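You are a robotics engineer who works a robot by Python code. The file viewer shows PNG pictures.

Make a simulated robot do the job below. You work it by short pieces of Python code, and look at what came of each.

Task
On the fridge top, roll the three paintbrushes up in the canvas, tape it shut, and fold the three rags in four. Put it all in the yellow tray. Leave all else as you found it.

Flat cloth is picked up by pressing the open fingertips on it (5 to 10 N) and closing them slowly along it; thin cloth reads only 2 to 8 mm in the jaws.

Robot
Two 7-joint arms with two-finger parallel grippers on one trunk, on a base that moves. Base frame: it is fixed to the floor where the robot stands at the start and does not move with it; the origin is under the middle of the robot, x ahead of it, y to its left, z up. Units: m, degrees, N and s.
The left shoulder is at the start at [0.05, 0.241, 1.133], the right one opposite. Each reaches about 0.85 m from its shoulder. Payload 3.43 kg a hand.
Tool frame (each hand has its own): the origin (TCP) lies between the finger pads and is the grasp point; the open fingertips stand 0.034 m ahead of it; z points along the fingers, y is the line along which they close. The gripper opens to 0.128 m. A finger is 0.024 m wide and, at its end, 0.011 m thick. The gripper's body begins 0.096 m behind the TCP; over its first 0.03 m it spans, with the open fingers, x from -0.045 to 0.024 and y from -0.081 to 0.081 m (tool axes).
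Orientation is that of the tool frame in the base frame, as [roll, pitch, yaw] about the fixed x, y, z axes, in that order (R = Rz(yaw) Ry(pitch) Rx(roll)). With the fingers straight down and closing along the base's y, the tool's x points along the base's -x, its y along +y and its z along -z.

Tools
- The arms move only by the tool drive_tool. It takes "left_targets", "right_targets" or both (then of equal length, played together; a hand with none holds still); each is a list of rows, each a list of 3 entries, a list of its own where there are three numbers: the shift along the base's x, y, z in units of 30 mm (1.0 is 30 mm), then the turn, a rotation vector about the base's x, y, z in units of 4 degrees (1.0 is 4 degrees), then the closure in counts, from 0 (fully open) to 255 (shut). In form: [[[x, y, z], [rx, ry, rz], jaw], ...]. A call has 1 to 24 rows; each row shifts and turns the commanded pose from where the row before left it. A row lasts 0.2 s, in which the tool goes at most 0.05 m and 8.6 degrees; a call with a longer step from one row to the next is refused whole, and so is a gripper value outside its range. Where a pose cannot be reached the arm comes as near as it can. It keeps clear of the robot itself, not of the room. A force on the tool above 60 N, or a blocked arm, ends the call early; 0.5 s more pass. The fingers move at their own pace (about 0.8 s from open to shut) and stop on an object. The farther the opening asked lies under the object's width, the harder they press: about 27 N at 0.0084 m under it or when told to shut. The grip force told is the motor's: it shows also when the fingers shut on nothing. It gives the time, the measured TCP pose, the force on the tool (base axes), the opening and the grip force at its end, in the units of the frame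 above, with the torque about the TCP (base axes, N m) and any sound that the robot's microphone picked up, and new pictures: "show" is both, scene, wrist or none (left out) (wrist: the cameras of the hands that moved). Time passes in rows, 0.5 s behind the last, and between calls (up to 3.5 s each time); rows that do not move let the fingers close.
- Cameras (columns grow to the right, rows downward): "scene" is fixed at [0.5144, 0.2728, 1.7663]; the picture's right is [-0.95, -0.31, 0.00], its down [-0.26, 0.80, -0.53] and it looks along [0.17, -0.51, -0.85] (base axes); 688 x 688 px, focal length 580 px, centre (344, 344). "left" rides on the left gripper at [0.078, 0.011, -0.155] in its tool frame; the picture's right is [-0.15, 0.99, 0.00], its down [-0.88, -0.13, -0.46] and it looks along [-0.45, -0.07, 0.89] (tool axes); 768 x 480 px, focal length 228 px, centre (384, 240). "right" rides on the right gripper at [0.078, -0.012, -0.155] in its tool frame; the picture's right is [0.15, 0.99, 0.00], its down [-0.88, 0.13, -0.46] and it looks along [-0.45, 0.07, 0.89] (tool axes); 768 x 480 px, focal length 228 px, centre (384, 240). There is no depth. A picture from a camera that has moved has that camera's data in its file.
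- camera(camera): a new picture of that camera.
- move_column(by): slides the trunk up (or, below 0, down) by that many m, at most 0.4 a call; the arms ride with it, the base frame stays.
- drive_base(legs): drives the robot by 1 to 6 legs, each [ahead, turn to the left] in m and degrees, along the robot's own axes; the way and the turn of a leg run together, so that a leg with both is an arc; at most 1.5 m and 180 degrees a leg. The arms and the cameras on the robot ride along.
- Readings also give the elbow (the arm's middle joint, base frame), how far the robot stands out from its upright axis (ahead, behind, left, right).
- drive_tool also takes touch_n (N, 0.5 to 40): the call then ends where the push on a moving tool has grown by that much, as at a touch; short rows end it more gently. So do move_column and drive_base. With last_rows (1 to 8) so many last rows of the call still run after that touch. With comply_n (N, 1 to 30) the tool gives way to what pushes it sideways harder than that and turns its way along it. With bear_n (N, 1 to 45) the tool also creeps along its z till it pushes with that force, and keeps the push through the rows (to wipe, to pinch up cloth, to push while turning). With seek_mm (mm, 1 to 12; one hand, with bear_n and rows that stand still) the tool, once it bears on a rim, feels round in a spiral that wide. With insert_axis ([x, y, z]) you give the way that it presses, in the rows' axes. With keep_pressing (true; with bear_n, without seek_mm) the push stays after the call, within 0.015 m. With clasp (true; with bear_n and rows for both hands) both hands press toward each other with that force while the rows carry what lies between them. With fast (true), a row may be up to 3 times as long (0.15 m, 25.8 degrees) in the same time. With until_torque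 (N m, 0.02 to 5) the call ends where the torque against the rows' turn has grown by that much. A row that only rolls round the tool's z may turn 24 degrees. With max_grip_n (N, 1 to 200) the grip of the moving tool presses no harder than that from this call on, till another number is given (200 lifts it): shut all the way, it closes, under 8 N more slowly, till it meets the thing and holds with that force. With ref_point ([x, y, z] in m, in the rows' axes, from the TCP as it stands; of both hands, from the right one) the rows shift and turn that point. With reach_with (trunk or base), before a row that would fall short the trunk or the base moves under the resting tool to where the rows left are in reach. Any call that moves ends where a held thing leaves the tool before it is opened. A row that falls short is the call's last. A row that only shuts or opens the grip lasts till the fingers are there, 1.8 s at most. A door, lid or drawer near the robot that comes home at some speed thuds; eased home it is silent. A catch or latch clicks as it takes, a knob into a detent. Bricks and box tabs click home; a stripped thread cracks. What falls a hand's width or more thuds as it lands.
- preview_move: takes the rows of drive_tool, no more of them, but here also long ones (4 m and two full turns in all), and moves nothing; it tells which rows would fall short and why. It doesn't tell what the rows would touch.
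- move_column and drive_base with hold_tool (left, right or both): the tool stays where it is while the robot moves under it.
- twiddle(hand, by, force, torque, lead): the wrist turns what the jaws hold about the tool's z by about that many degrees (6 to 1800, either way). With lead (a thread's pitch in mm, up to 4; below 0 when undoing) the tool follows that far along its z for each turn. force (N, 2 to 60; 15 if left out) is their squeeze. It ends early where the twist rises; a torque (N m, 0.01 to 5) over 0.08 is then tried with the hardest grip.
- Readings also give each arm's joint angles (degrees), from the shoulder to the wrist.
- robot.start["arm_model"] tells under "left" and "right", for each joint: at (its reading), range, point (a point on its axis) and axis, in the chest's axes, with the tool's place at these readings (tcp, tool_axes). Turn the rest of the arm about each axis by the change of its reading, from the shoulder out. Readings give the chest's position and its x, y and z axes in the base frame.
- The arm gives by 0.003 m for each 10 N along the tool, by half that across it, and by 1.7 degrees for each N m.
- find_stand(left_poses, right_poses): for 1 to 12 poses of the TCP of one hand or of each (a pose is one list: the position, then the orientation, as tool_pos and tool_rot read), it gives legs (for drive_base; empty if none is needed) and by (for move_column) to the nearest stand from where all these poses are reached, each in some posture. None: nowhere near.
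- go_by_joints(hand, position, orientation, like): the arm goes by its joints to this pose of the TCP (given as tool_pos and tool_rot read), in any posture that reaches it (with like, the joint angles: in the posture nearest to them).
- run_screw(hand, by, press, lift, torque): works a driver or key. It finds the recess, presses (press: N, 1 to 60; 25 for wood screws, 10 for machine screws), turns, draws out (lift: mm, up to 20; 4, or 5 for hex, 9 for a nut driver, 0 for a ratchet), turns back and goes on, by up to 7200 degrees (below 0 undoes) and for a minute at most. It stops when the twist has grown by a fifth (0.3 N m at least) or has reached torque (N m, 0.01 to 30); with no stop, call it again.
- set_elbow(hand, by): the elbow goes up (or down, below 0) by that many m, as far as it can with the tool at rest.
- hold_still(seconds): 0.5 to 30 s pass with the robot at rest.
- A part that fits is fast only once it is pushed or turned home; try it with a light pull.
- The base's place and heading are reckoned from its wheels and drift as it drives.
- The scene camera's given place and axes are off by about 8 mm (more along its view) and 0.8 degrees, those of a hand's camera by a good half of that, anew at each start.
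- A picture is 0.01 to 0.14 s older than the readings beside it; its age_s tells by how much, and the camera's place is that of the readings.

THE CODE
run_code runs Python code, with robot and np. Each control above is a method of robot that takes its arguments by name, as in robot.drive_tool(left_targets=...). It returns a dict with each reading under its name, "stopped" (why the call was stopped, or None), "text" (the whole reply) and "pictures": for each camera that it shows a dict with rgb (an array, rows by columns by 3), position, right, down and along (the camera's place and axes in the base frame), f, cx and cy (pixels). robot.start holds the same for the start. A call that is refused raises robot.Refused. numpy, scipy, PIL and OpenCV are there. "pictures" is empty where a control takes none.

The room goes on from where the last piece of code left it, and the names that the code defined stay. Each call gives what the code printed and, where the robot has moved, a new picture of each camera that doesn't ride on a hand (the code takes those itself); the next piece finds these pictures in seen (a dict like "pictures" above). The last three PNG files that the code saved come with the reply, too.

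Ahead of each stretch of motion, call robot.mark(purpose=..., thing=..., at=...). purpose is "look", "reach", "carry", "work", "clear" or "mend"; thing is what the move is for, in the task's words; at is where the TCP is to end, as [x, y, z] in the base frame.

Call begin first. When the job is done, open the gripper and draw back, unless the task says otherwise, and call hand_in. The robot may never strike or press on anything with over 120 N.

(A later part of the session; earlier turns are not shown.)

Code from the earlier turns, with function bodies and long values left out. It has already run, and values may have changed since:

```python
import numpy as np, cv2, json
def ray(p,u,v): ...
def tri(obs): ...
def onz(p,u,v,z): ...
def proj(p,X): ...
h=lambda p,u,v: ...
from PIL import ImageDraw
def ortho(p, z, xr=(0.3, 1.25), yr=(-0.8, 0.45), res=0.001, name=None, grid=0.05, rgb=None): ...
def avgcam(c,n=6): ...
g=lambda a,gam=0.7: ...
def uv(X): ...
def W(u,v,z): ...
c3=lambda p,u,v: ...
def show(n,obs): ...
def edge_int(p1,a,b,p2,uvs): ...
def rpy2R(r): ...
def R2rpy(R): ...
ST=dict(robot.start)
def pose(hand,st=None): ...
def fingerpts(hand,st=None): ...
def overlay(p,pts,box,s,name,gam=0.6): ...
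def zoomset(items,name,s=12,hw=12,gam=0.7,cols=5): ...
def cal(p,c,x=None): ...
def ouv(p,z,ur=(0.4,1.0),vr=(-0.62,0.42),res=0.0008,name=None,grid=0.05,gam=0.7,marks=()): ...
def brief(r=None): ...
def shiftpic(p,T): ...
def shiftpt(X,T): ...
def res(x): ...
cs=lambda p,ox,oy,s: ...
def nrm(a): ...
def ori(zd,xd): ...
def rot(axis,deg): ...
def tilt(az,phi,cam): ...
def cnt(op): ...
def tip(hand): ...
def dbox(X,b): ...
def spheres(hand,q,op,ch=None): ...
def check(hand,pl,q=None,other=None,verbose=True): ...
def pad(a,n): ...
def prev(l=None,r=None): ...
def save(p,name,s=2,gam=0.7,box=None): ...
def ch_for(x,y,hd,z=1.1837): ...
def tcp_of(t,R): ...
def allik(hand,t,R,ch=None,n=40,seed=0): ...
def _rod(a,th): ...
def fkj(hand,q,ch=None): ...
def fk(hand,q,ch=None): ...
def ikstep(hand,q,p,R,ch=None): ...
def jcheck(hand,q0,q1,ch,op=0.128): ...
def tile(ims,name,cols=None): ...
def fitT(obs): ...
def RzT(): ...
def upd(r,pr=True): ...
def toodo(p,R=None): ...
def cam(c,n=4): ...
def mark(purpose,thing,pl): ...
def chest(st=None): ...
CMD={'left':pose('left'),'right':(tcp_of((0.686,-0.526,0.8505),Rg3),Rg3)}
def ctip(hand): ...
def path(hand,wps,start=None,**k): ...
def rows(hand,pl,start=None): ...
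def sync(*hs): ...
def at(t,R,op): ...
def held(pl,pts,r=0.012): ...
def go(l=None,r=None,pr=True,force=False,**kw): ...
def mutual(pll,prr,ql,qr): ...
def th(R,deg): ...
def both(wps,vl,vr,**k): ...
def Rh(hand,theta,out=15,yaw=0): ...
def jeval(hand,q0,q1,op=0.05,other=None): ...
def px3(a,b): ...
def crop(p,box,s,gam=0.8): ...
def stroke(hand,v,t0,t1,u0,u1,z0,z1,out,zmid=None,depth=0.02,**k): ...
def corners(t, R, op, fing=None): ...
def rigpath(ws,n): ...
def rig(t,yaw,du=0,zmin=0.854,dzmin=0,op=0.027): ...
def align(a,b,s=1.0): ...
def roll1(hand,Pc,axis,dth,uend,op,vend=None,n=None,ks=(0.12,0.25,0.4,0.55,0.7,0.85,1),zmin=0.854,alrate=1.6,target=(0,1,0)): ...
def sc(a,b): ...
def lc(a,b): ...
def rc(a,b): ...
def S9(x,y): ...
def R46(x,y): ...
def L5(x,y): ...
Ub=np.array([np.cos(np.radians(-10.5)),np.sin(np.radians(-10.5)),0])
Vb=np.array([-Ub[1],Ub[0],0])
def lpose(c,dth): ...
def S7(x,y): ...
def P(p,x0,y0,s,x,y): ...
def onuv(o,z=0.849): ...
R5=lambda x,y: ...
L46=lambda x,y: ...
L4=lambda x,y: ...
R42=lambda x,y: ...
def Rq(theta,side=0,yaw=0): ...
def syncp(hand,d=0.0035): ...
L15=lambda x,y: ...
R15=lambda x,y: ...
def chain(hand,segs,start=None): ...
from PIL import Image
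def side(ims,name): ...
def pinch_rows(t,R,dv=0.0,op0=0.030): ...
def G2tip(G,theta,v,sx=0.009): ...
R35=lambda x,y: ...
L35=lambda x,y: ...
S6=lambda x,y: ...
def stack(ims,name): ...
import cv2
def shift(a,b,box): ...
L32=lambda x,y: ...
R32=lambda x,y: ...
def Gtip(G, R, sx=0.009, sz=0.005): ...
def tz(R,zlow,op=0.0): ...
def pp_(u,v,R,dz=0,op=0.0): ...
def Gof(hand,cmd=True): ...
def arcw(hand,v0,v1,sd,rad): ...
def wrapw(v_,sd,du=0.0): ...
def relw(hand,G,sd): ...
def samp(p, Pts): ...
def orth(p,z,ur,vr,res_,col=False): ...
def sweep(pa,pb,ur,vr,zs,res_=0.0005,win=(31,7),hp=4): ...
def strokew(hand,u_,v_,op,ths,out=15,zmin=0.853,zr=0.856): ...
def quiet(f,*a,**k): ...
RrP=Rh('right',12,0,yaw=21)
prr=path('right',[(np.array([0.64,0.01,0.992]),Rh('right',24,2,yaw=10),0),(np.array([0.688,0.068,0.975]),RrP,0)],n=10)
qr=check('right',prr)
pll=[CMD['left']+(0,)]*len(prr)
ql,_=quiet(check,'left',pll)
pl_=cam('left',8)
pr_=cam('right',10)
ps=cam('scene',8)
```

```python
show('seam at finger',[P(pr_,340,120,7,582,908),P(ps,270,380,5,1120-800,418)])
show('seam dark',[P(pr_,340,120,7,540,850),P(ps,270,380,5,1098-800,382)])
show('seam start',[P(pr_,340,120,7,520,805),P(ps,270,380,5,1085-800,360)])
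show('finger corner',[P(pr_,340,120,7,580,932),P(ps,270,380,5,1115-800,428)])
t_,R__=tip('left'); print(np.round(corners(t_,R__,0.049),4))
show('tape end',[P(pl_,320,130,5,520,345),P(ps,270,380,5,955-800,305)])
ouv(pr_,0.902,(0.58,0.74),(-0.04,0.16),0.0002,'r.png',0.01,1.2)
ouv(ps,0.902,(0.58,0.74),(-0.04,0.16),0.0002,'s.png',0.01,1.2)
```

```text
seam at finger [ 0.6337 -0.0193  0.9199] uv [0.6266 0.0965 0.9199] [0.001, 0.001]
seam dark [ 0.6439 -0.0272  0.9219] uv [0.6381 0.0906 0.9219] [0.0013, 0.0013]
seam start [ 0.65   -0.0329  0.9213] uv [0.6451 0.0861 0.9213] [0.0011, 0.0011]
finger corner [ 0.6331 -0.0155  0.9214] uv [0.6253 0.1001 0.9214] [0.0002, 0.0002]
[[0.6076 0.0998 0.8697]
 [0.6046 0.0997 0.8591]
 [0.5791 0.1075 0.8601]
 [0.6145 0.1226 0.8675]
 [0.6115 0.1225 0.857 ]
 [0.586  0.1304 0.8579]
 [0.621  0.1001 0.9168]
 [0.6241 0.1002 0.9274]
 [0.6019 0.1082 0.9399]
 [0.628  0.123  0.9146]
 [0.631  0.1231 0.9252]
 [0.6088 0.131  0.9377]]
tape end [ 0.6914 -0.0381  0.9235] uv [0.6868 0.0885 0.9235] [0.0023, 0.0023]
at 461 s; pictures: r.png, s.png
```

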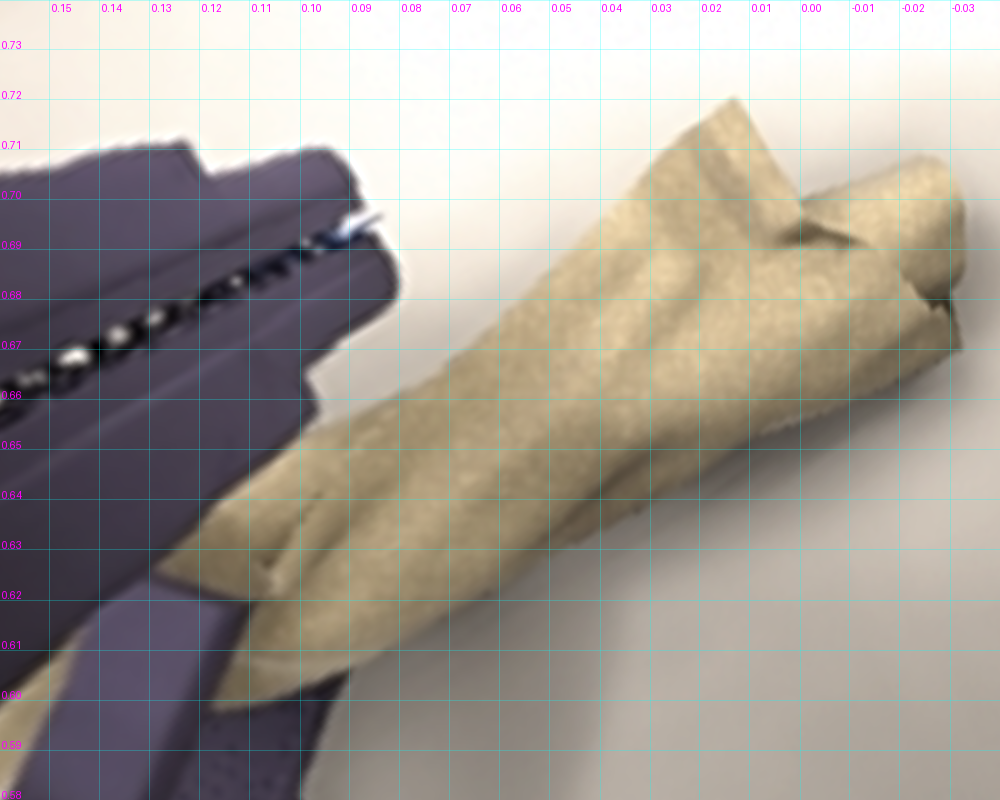

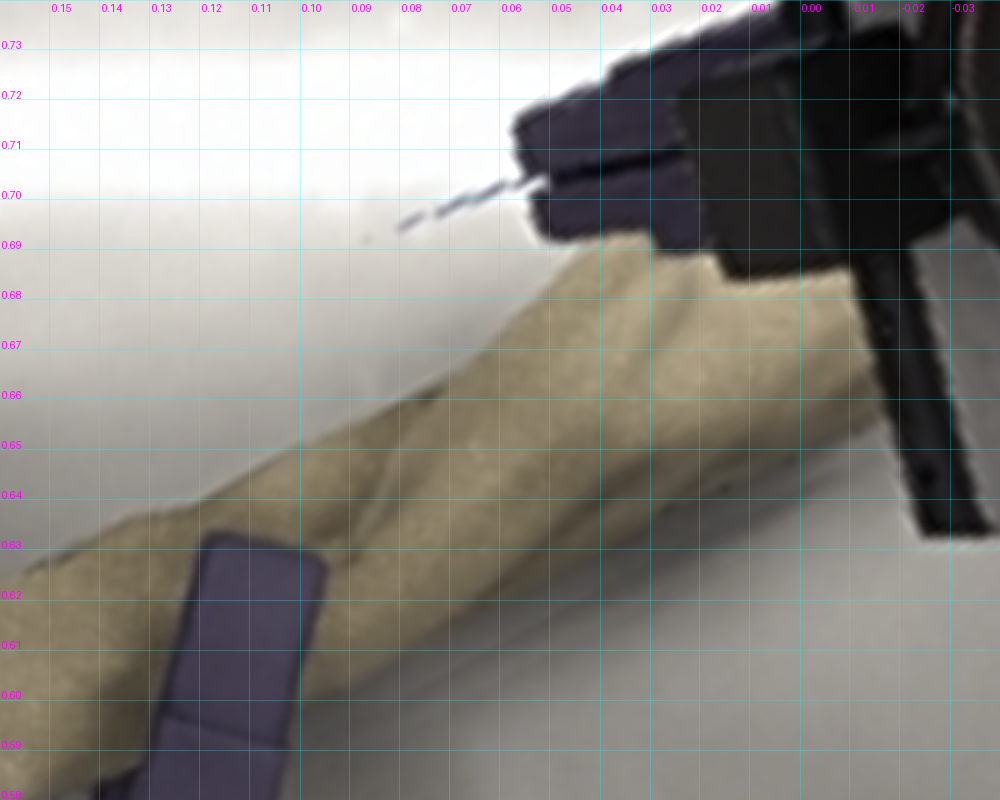

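```python
Oc=np.array([0.637,0.0755,0.0]); nn_=np.array([0.934,0.358,0]); dd_=np.array([0.358,-0.934,0])
def RP(n_,z_,s_=0.004): return Oc+n_*nn_+s_*dd_+np.array([0,0,z_])
pr_prev=pr_
RrP=Rh('right',20,0,yaw=15)
prr=path('right',[(RP(0.036,0.950),Rh('right',16,0,yaw=18),0),(RP(0.027,0.941),RrP,0),(RP(0.016,0.939),RrP,0)],n=8)
qr=check('right',prr)
pll=[CMD['left']+(0,)]*len(prr); ql,_=quiet(check,'left',pll); mutual(pll,prr,ql,qr)
mark('work','tape',prr)
r=go(r=prr)
pl_=cam('left',8); pr_=cam('right',10); ps=cam('scene',8)
save(pr_,'r.png',6,0.9,box=(300,120,480,290))
side([crop(pl_,(320,130,480,300),5,0.9),crop(ps,(270,380,430,550),5,0.8)],'a.png')
```

```text
right 8 rows err 0.0001 q_end [104, 9, -106, 87, 86, -69, -22] elb [ 0.48 -0.23  1.25] wrist [0.56 0.05 1.19]
   near: {}
   mutual (0.077, 'body', 'body', 7)
left tip [0.618  0.1117 0.8918] z [ 0.92 -0.3  -0.26] x [ 0.29  0.95 -0.09] open 0.049 g 3.4 F [-1.2  3.7 -1. ] elb [0.35 0.48 1.06] q [62, 44, -110, 125, -32, -67, 18]
right tip [0.6534 0.0771 0.9373] z [ 0.33  0.08 -0.94] x [ 0.26 -0.97  0.01] open 0.0016 g 27.0 F [-0.9 -0.8  2.2] elb [ 0.48 -0.23  1.26] q [105, 9, -107, 87, 86, -68, -21]
t 463.4 chest [ 0.1194 -0.0016  1.1824]
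  > right joints allow a turn about the tool's z of: [190.0, -150.0]
  > stops so far: 1
at 463 s; pictures: scene, r.png, a.png
```

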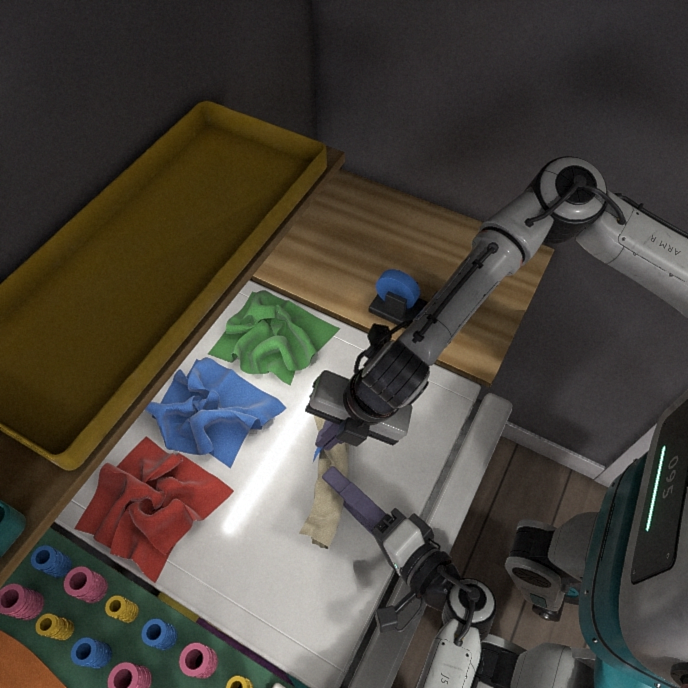

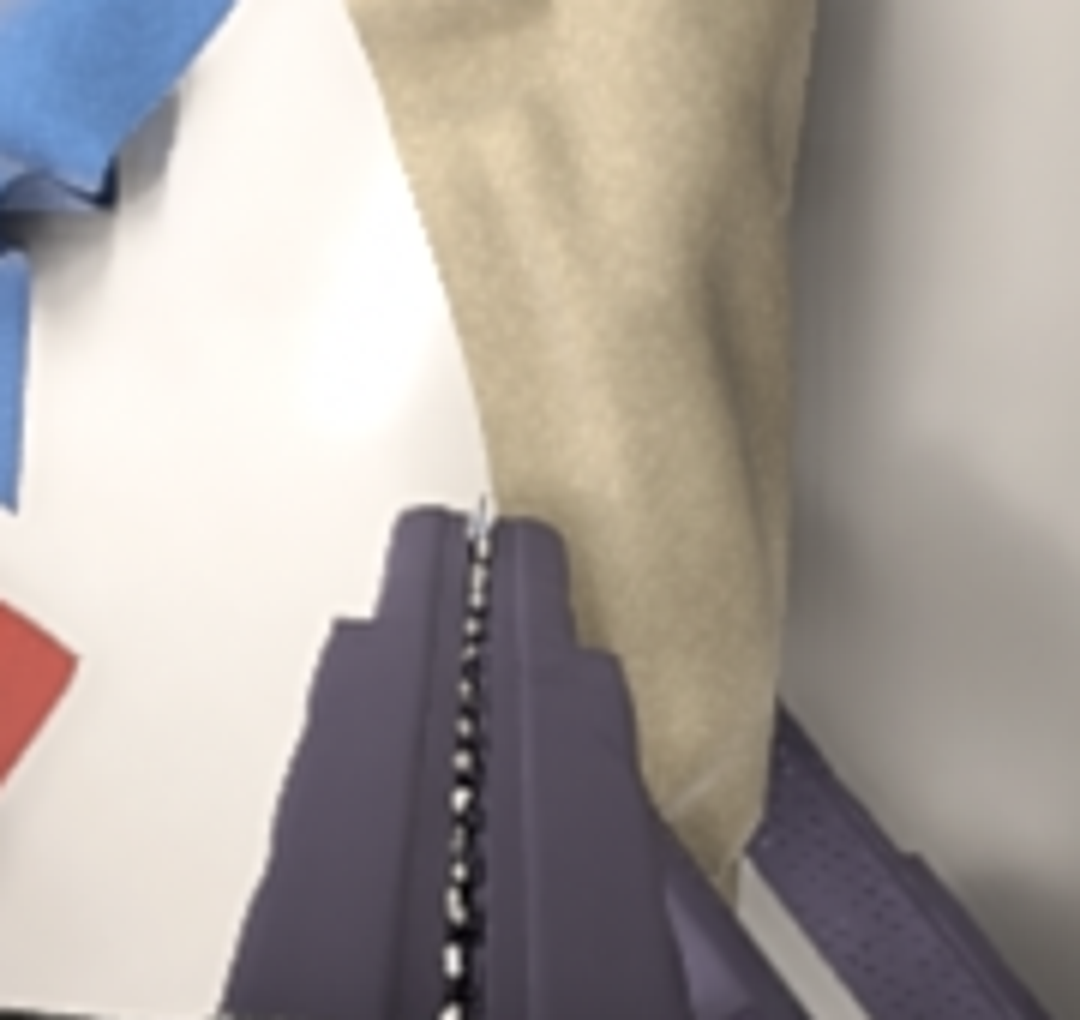

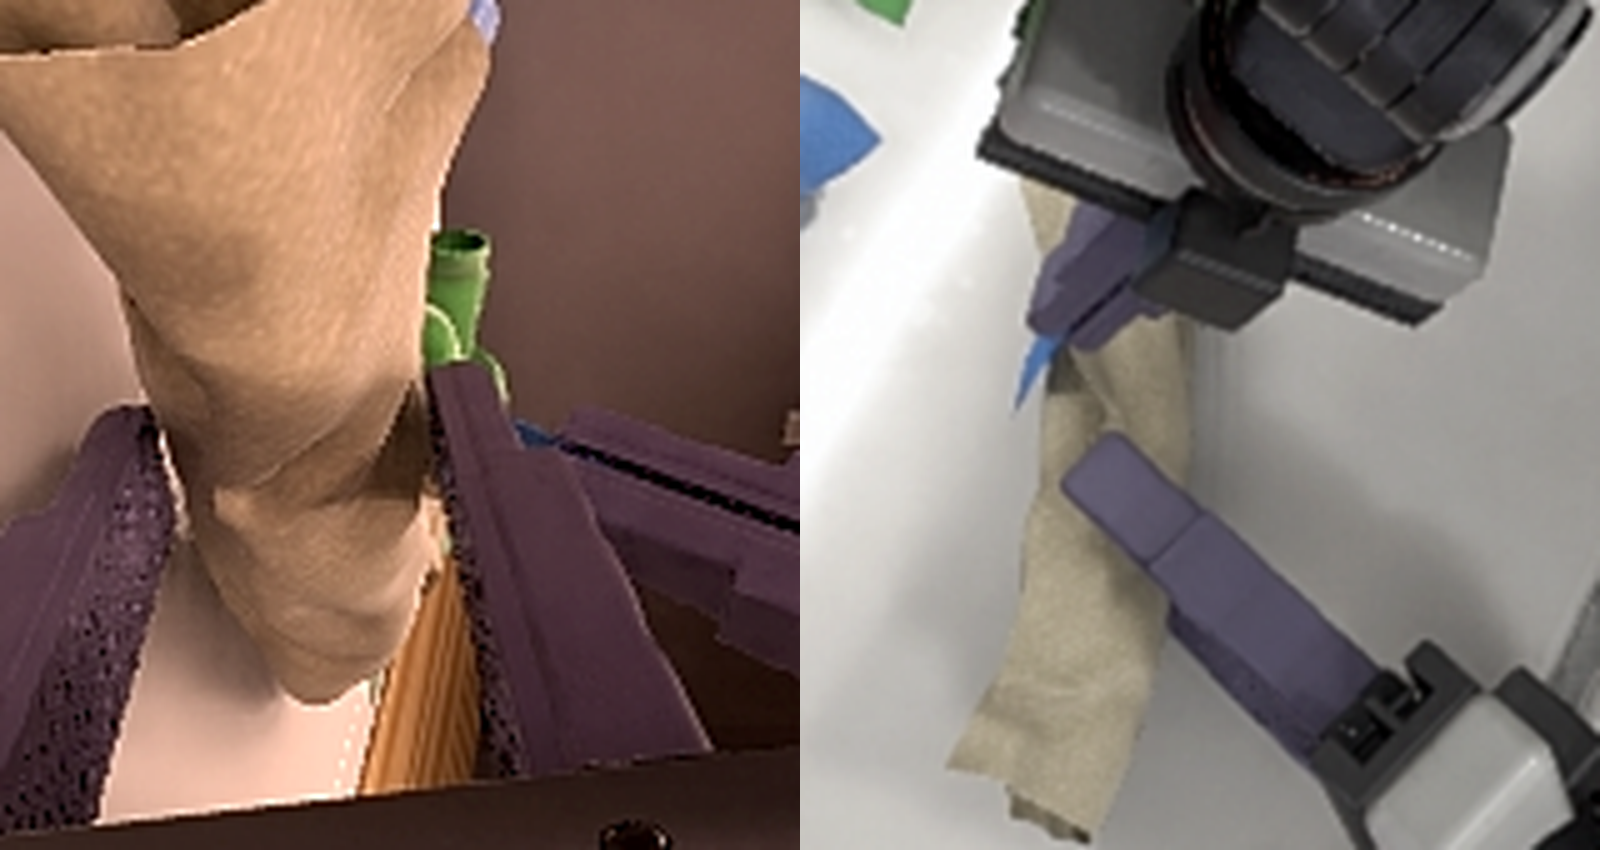

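```python
def sampP(p,Xuv):
    X_=Xuv[...,0:1]*Ub+Xuv[...,1:2]*Vb; X_[...,2]=Xuv[...,2]
    D=X_-np.array(p['position'])
    zz=D@np.array(p['along']); xx=p['cx']+p['f']*(D@np.array(p['right']))/zz-0.5; yy=p['cy']+p['f']*(D@np.array(p['down']))/zz-0.5
    im_=np.asarray(p['rgb']).astype(np.float32).mean(2)
    return cv2.remap(im_,xx.astype(np.float32),yy.astype(np.float32),cv2.INTER_CUBIC)
def profile(pa,pb,O_,n_,d_,slist,nr=(-0.03,0.04),zr=(0.87,0.935),half=0.01,name='a.png'):
    ns=np.arange(nr[0],nr[1],0.0005); zs=np.arange(zr[0],zr[1],0.0005); ims_=[]
    for s0 in slist:
        ss=np.arange(s0-half-0.004,s0+half+0.004,0.0005); S_=[]
        for z_ in zs:
            X_=O_+ns[:,None,None]*n_+ss[None,:,None]*d_+np.array([0,0,z_])
            A=np.log(sampP(pa,X_)+5);B=np.log(sampP(pb,X_)+5)
            A=cv2.GaussianBlur(A,(0,0),0.8)-cv2.GaussianBlur(A,(0,0),3); B=cv2.GaussianBlur(B,(0,0),0.8)-cv2.GaussianBlur(B,(0,0),3)
            A=A[:,8:-8];B=B[:,8:-8]; A=A-A.mean(1,keepdims=True); B=B-B.mean(1,keepdims=True)
            bl=lambda x_: np.convolve(x_.mean(1),np.ones(7)/7,'same')
            S_.append(bl(A*B)/np.sqrt(bl(A*A)*bl(B*B)+1e-12))
        im_=Image.fromarray(np.clip(np.array(S_)[::-1]*330,0,255).astype(np.uint8)).resize((len(ns)*3,len(zs)*3),Image.BILINEAR).convert('RGB')
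        dr=ImageDraw.Draw(im_); dr.text((40,3),'s %.3f'%s0,fill=(255,255,0))
        for x_ in np.arange(np.ceil(nr[0]*100)/100,nr[1],0.01): dr.text(((x_-nr[0])*6000-8,len(zs)*3-12),'%.2f'%x_,fill=(255,0,255))
        for z_ in np.arange(np.ceil(zr[0]*100)/100,zr[1],0.01): dr.text((0,(zr[1]-z_)*6000-5),'%.2f'%z_,fill=(0,255,255))
        ims_.append(im_)
    side(ims_,name)
profile(pr_prev,pr_,Oc,nn_,dd_,[0.0,0.02,0.04,0.06])
```

```text
at 463 s; pictures: a.png
```

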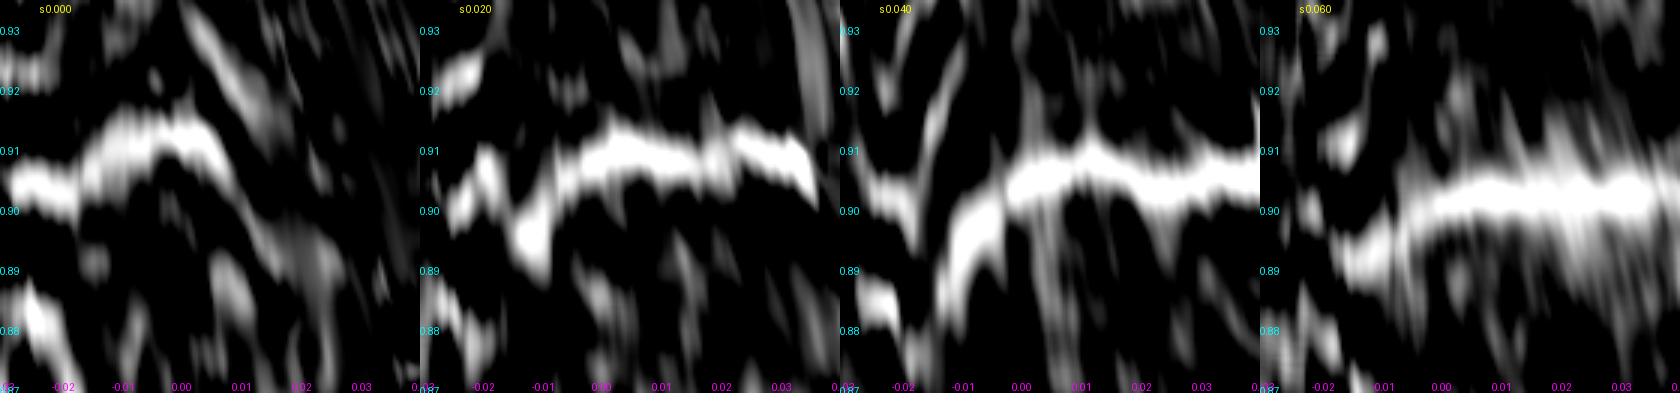

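```python
prr=path('right',[(RP(0.0165,0.935),RrP,0),(RP(0.010,0.932),Rh('right',22,0,yaw=15),0),(RP(0.004,0.925),Rh('right',24,0,yaw=15),0)],n=8)
qr=check('right',prr)
r=go(r=prr)
pl_=cam('left',8); pr_=cam('right',10); ps=cam('scene',8)
save(pr_,'r.png',6,0.9,box=(300,120,480,290))
side([crop(pl_,(320,130,480,300),5,0.9),crop(ps,(270,380,430,550),5,0.8)],'a.png')
```

```text
right 8 rows err 0.0002 q_end [105, 11, -109, 95, 79, -66, -13] elb [ 0.48 -0.24  1.26] wrist [0.54 0.04 1.17]
   near: {}
left tip [0.6179 0.1115 0.8918] z [ 0.92 -0.31 -0.26] x [ 0.29  0.95 -0.09] open 0.049 g 3.3 F [-1.2  3.6 -0.9] elb [0.35 0.48 1.06] q [62, 44, -110, 125, -32, -67, 18]
right tip [0.6421 0.0728 0.9233] z [ 0.39  0.11 -0.91] x [ 0.26 -0.97  0.  ] open 0.0016 g 27.1 F [-0.9 -0.5  2.2] elb [ 0.48 -0.24  1.26] q [106, 10, -110, 95, 80, -65, -13]
t 465.3 chest [ 0.1193 -0.0016  1.1824]
  > right joints allow a turn about the tool's z of: [190.0, -160.0]
  > stops so far: 1
at 465 s; pictures: scene, r.png, a.png
```

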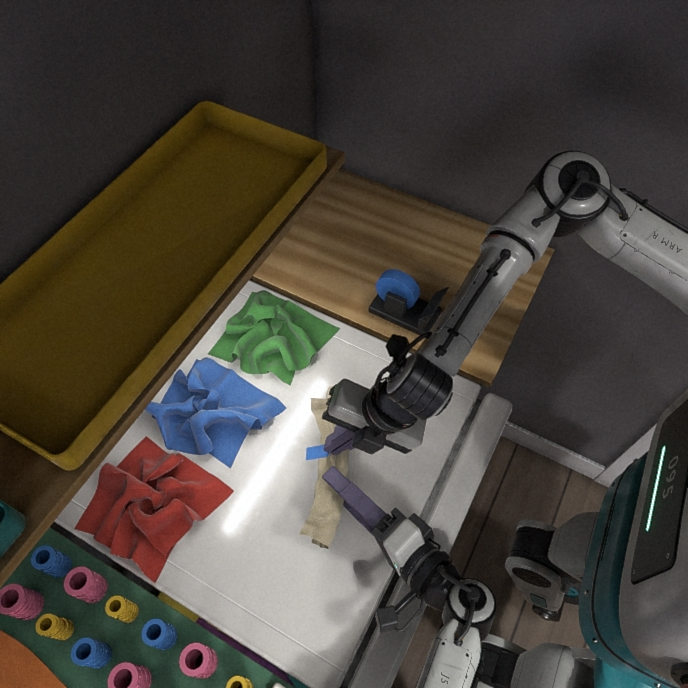

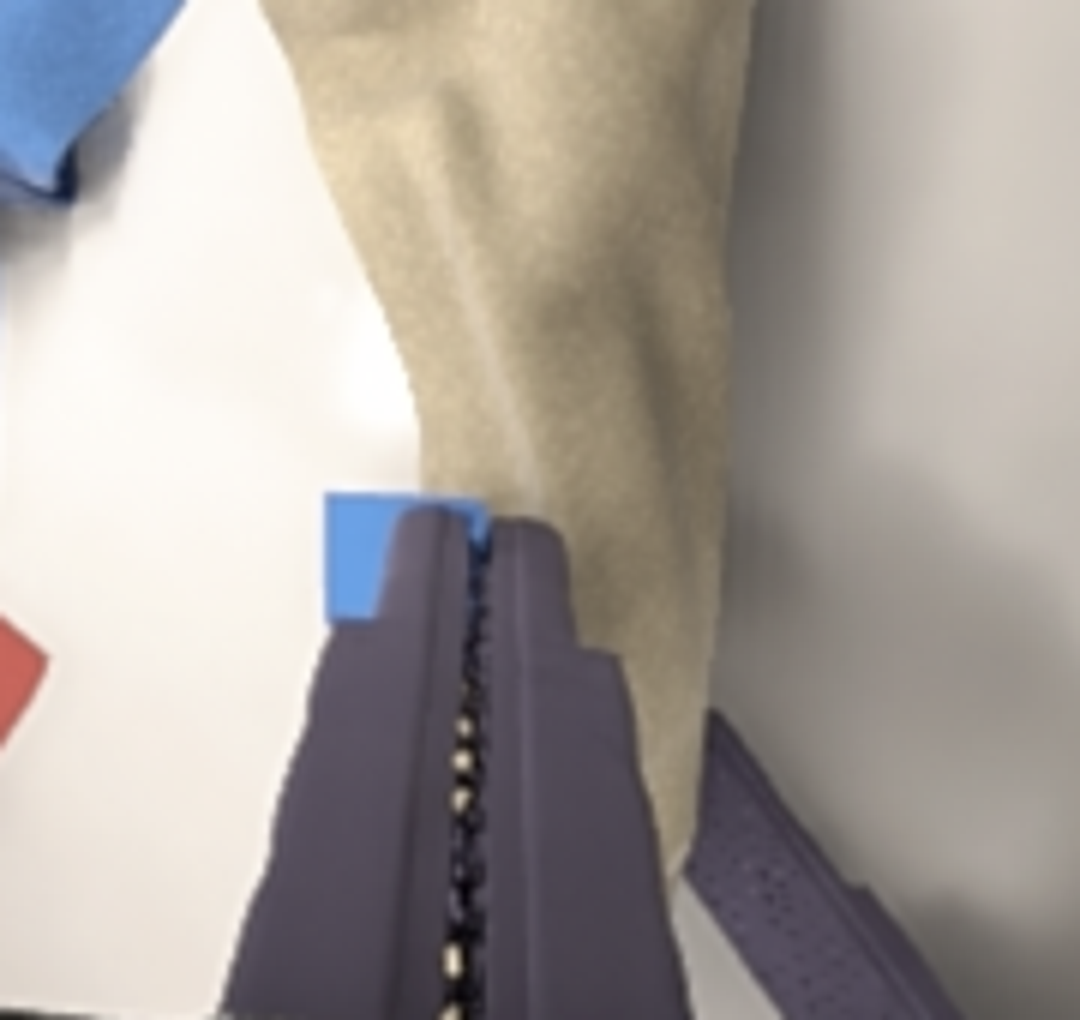

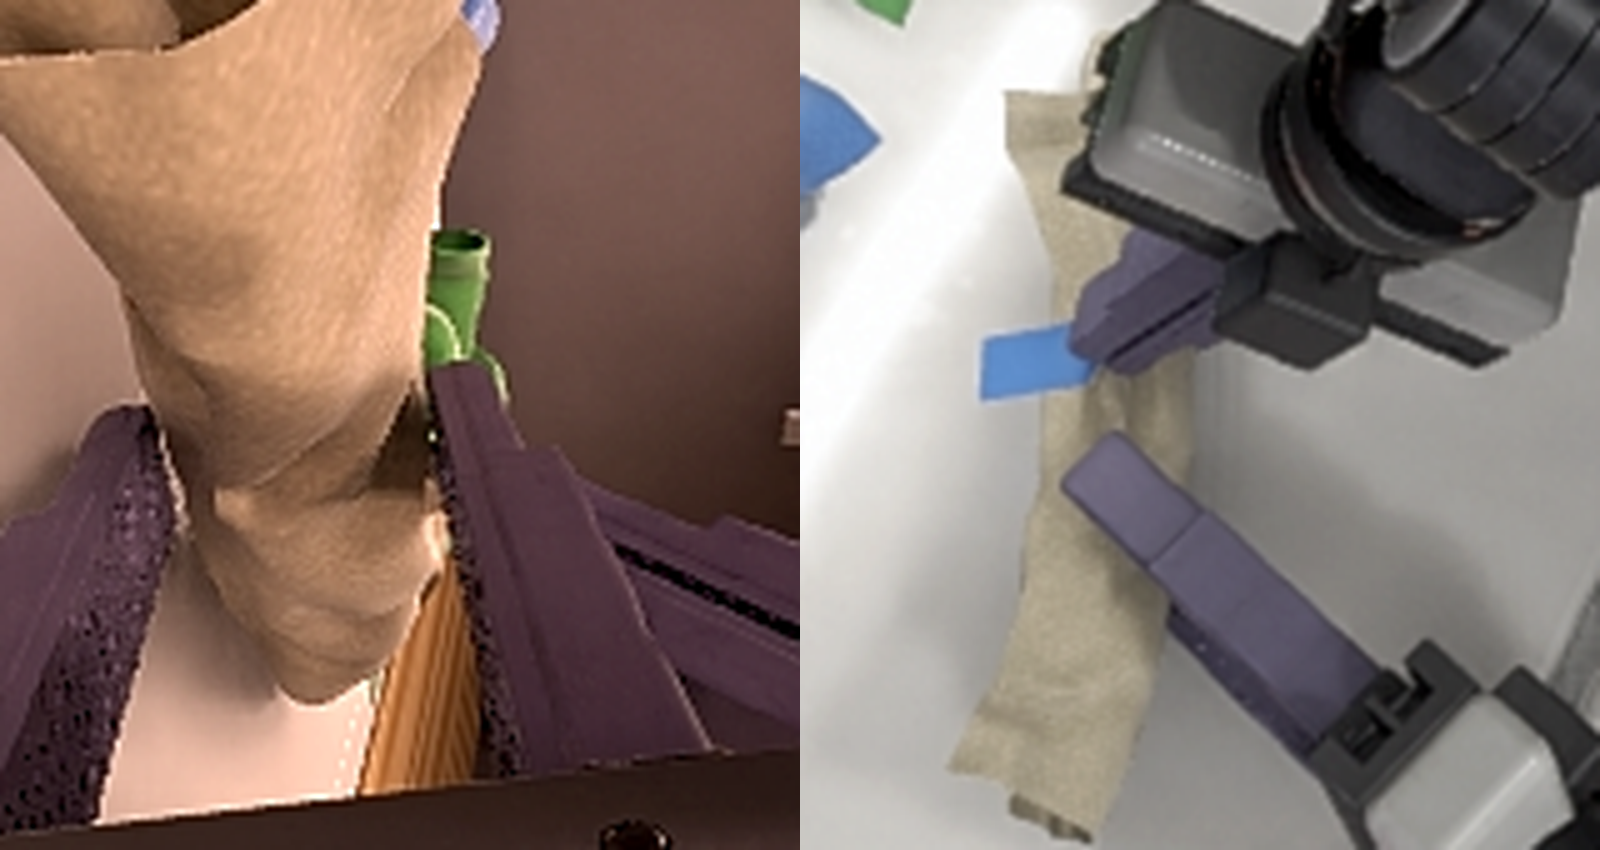

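```python
show('endR',[P(pr_,300,120,6,325,492),P(ps,270,380,5,983-800,340)])
show('endL',[P(pr_,300,120,6,328,622),P(ps,270,380,5,981-800,402)])
RrP=Rh('right',18,3,yaw=15)
prr=path('right',[(RP(0.0015,0.919),Rh('right',21,1.5,yaw=15),0),(RP(0.001,0.9125),RrP,0)],n=6)
prr=prr+[prr[-1]]*3
r=go(r=prr)
print(ST['right_mean force'],ST['left_force'])
pl_=cam('left',8); pr_=cam('right',10); ps=cam('scene',8)
save(pr_,'r.png',6,0.9,box=(300,120,480,290))
side([crop(pl_,(320,130,480,300),5,0.9),crop(ps,(270,380,430,550),5,0.8)],'a.png')
```

```text
endR [ 0.6868 -0.0387  0.8955] uv [0.6824 0.0871 0.8955] [0.0008, 0.0008]
endL [ 0.6794 -0.0176  0.9003] uv [0.6712 0.1065 0.9003] [0.001, 0.001]
left tip [0.6181 0.1116 0.8916] z [ 0.92 -0.3  -0.26] x [ 0.29  0.95 -0.09] open 0.049 g 3.4 F [-0.8  3.8 -1.6] elb [0.35 0.48 1.06] q [62, 44, -110, 125, -32, -67, 18]
right tip [0.6388 0.0725 0.9108] z [ 0.29  0.13 -0.95] x [ 0.27 -0.96 -0.05] open 0.0016 g 27.3 F [-2.4 -1.7  2.9] elb [ 0.48 -0.24  1.24] q [102, 12, -108, 91, 86, -64, -21]
t 467.2 chest [ 0.1193 -0.0015  1.1824]
  > right joints allow a turn about the tool's z of: [190.0, -150.0]
  > stops so far: 1
[-2.75, -1.26, 2.87] [-0.1, 3.9, -1.6]
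at 467 s; pictures: scene, r.png, a.png
```

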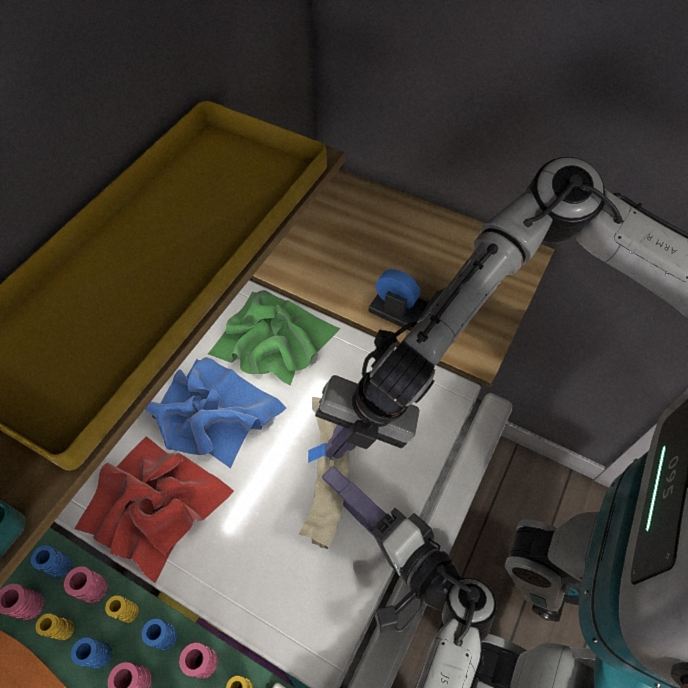

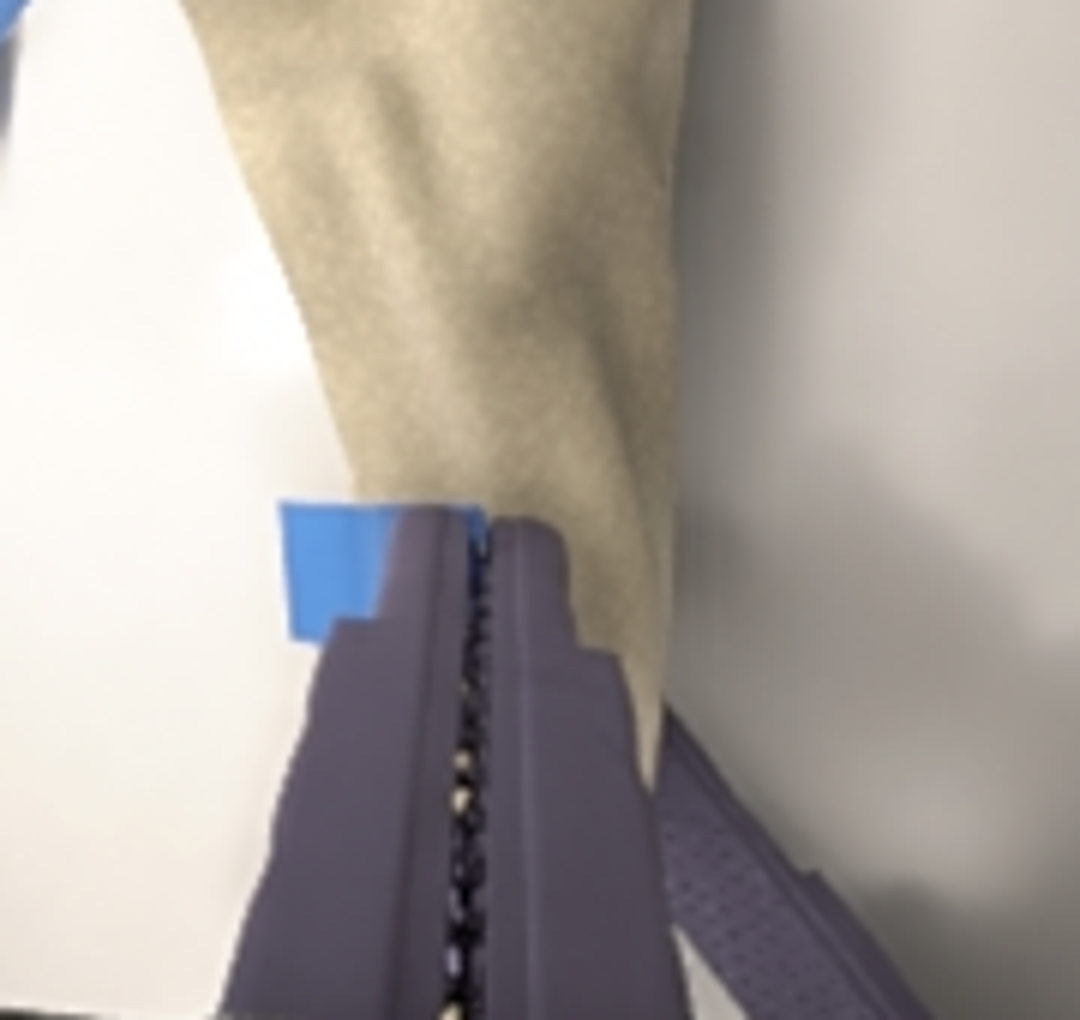

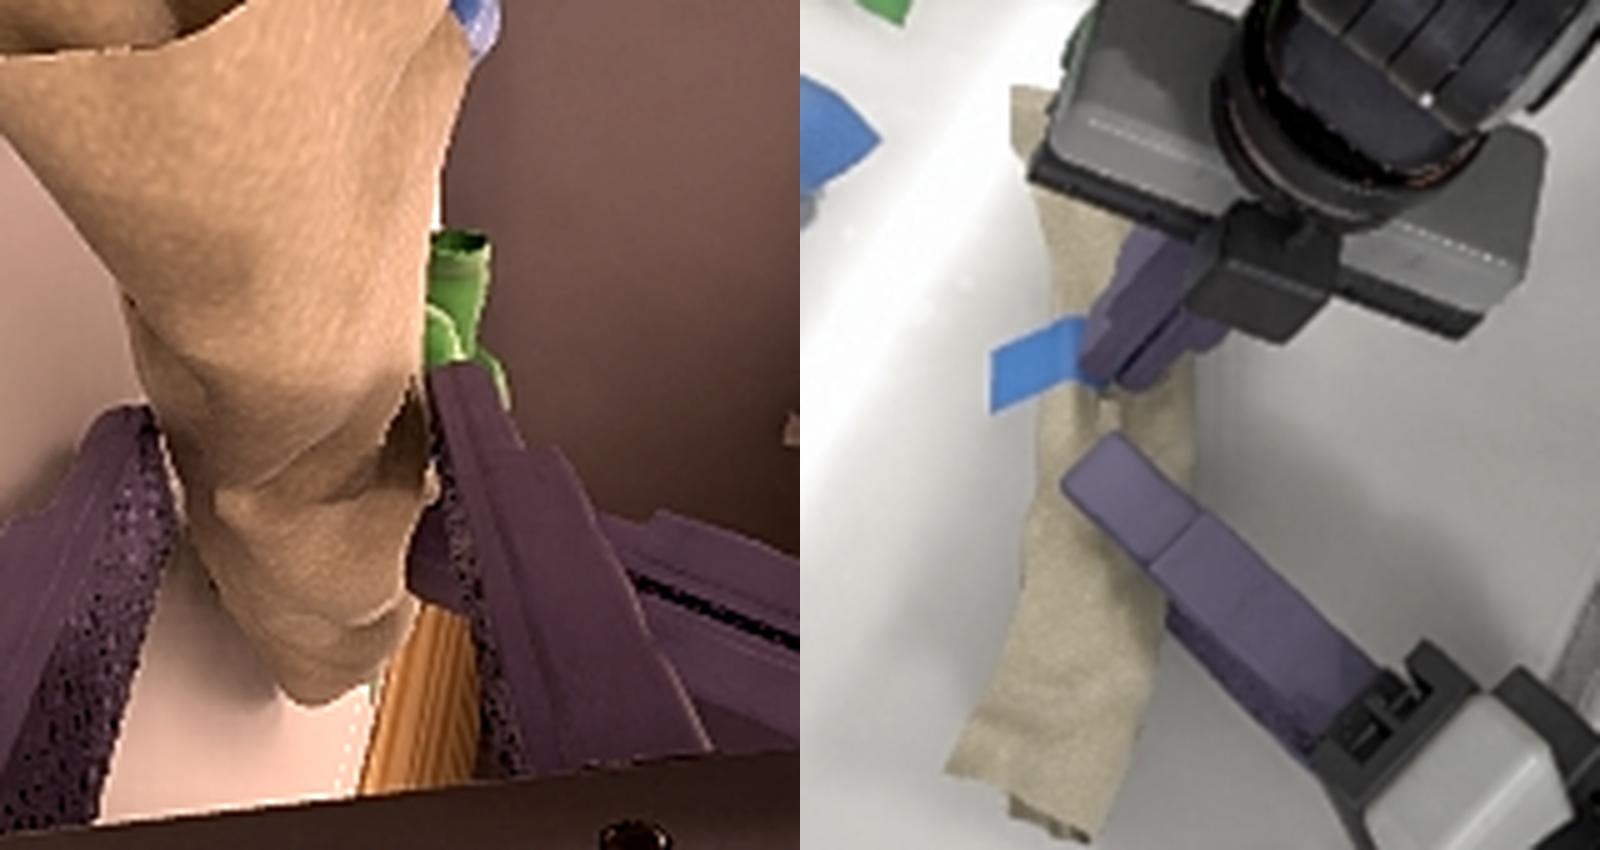

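```python
prr=path('right',[(RP(0.0015,0.9092),RrP,0)],n=3)
prr=prr+[prr[-1]]*3
r=go(r=prr)
print(ST['right_mean force'],ST['left_force'])
pl_=cam('left',8); pr_=cam('right',10); ps=cam('scene',8)
side([crop(pl_,(320,130,480,300),5,0.9),crop(pr_,(310,140,470,310),5,0.9)],'a.png')
```

```text
left tip [0.6184 0.1115 0.8931] z [ 0.92 -0.3  -0.26] x [ 0.29  0.95 -0.08] open 0.0391 g 0.1 F [-2.   2.9 -0.8] elb [0.35 0.47 1.07] q [63, 43, -111, 125, -31, -68, 19]
right tip [0.6397 0.0719 0.9067] z [ 0.29  0.13 -0.95] x [ 0.27 -0.96 -0.05] open 0.0016 g 27.6 F [-0.7 -0.6  1.8] elb [ 0.49 -0.24  1.24] q [102, 12, -108, 90, 86, -64, -21]
t 469.0 chest [ 0.1194 -0.0015  1.1816]
  > right joints allow a turn about the tool's z of: [190.0, -150.0]
  > stops so far: 1
[-0.68, -0.31, 5.18] [-1.4, 3.2, -0.8]
at 470 s; pictures: scene, a.png
```

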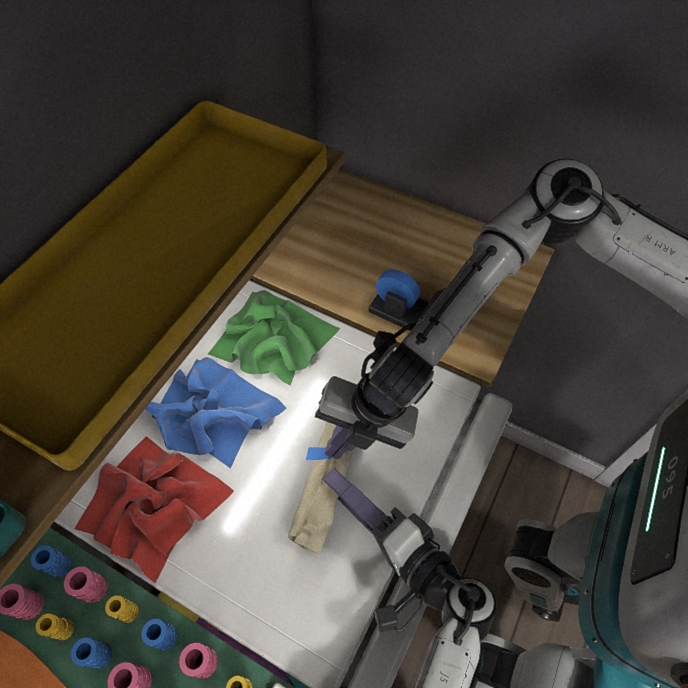

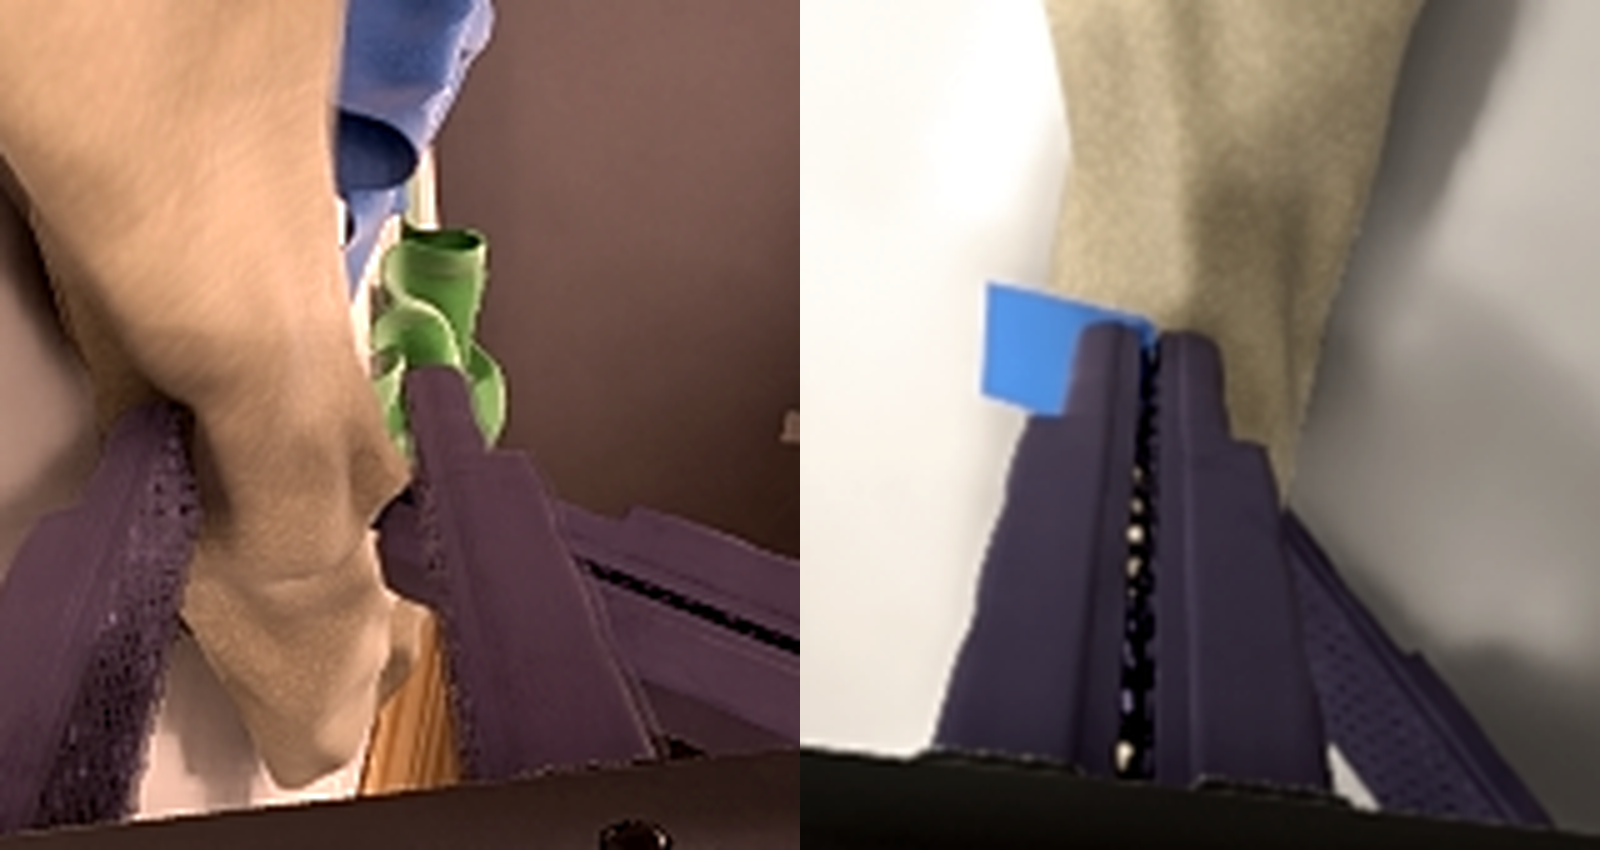

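```python
r=robot.hold_still(seconds=1.0); upd(r)
pl_=cam('left',8); pr_=cam('right',10); ps=cam('scene',8)
save(pl_,'l.png',4,0.9,box=(230,60,560,330))
side([crop(pr_,(300,100,480,300),4.5,0.9),crop(ps,(260,380,440,580),4.5,0.8)],'a.png')
```

```text
left tip [0.6182 0.1116 0.8916] z [ 0.92 -0.3  -0.26] x [ 0.29  0.95 -0.09] open 0.0021 g 27.0 F [-2.2  3.5  0.2] elb [0.35 0.47 1.07] q [63, 43, -111, 125, -31, -67, 19]
right tip [0.6399 0.0721 0.9071] z [ 0.29  0.13 -0.95] x [ 0.27 -0.96 -0.05] open 0.0016 g 26.8 F [-0.7 -0.7  1.7] elb [ 0.49 -0.24  1.24] q [102, 12, -108, 90, 86, -64, -21]
t 471.7 chest [ 0.1193 -0.0015  1.1816]
  > stops so far: 1
at 472 s; pictures: scene, l.png, a.png
```

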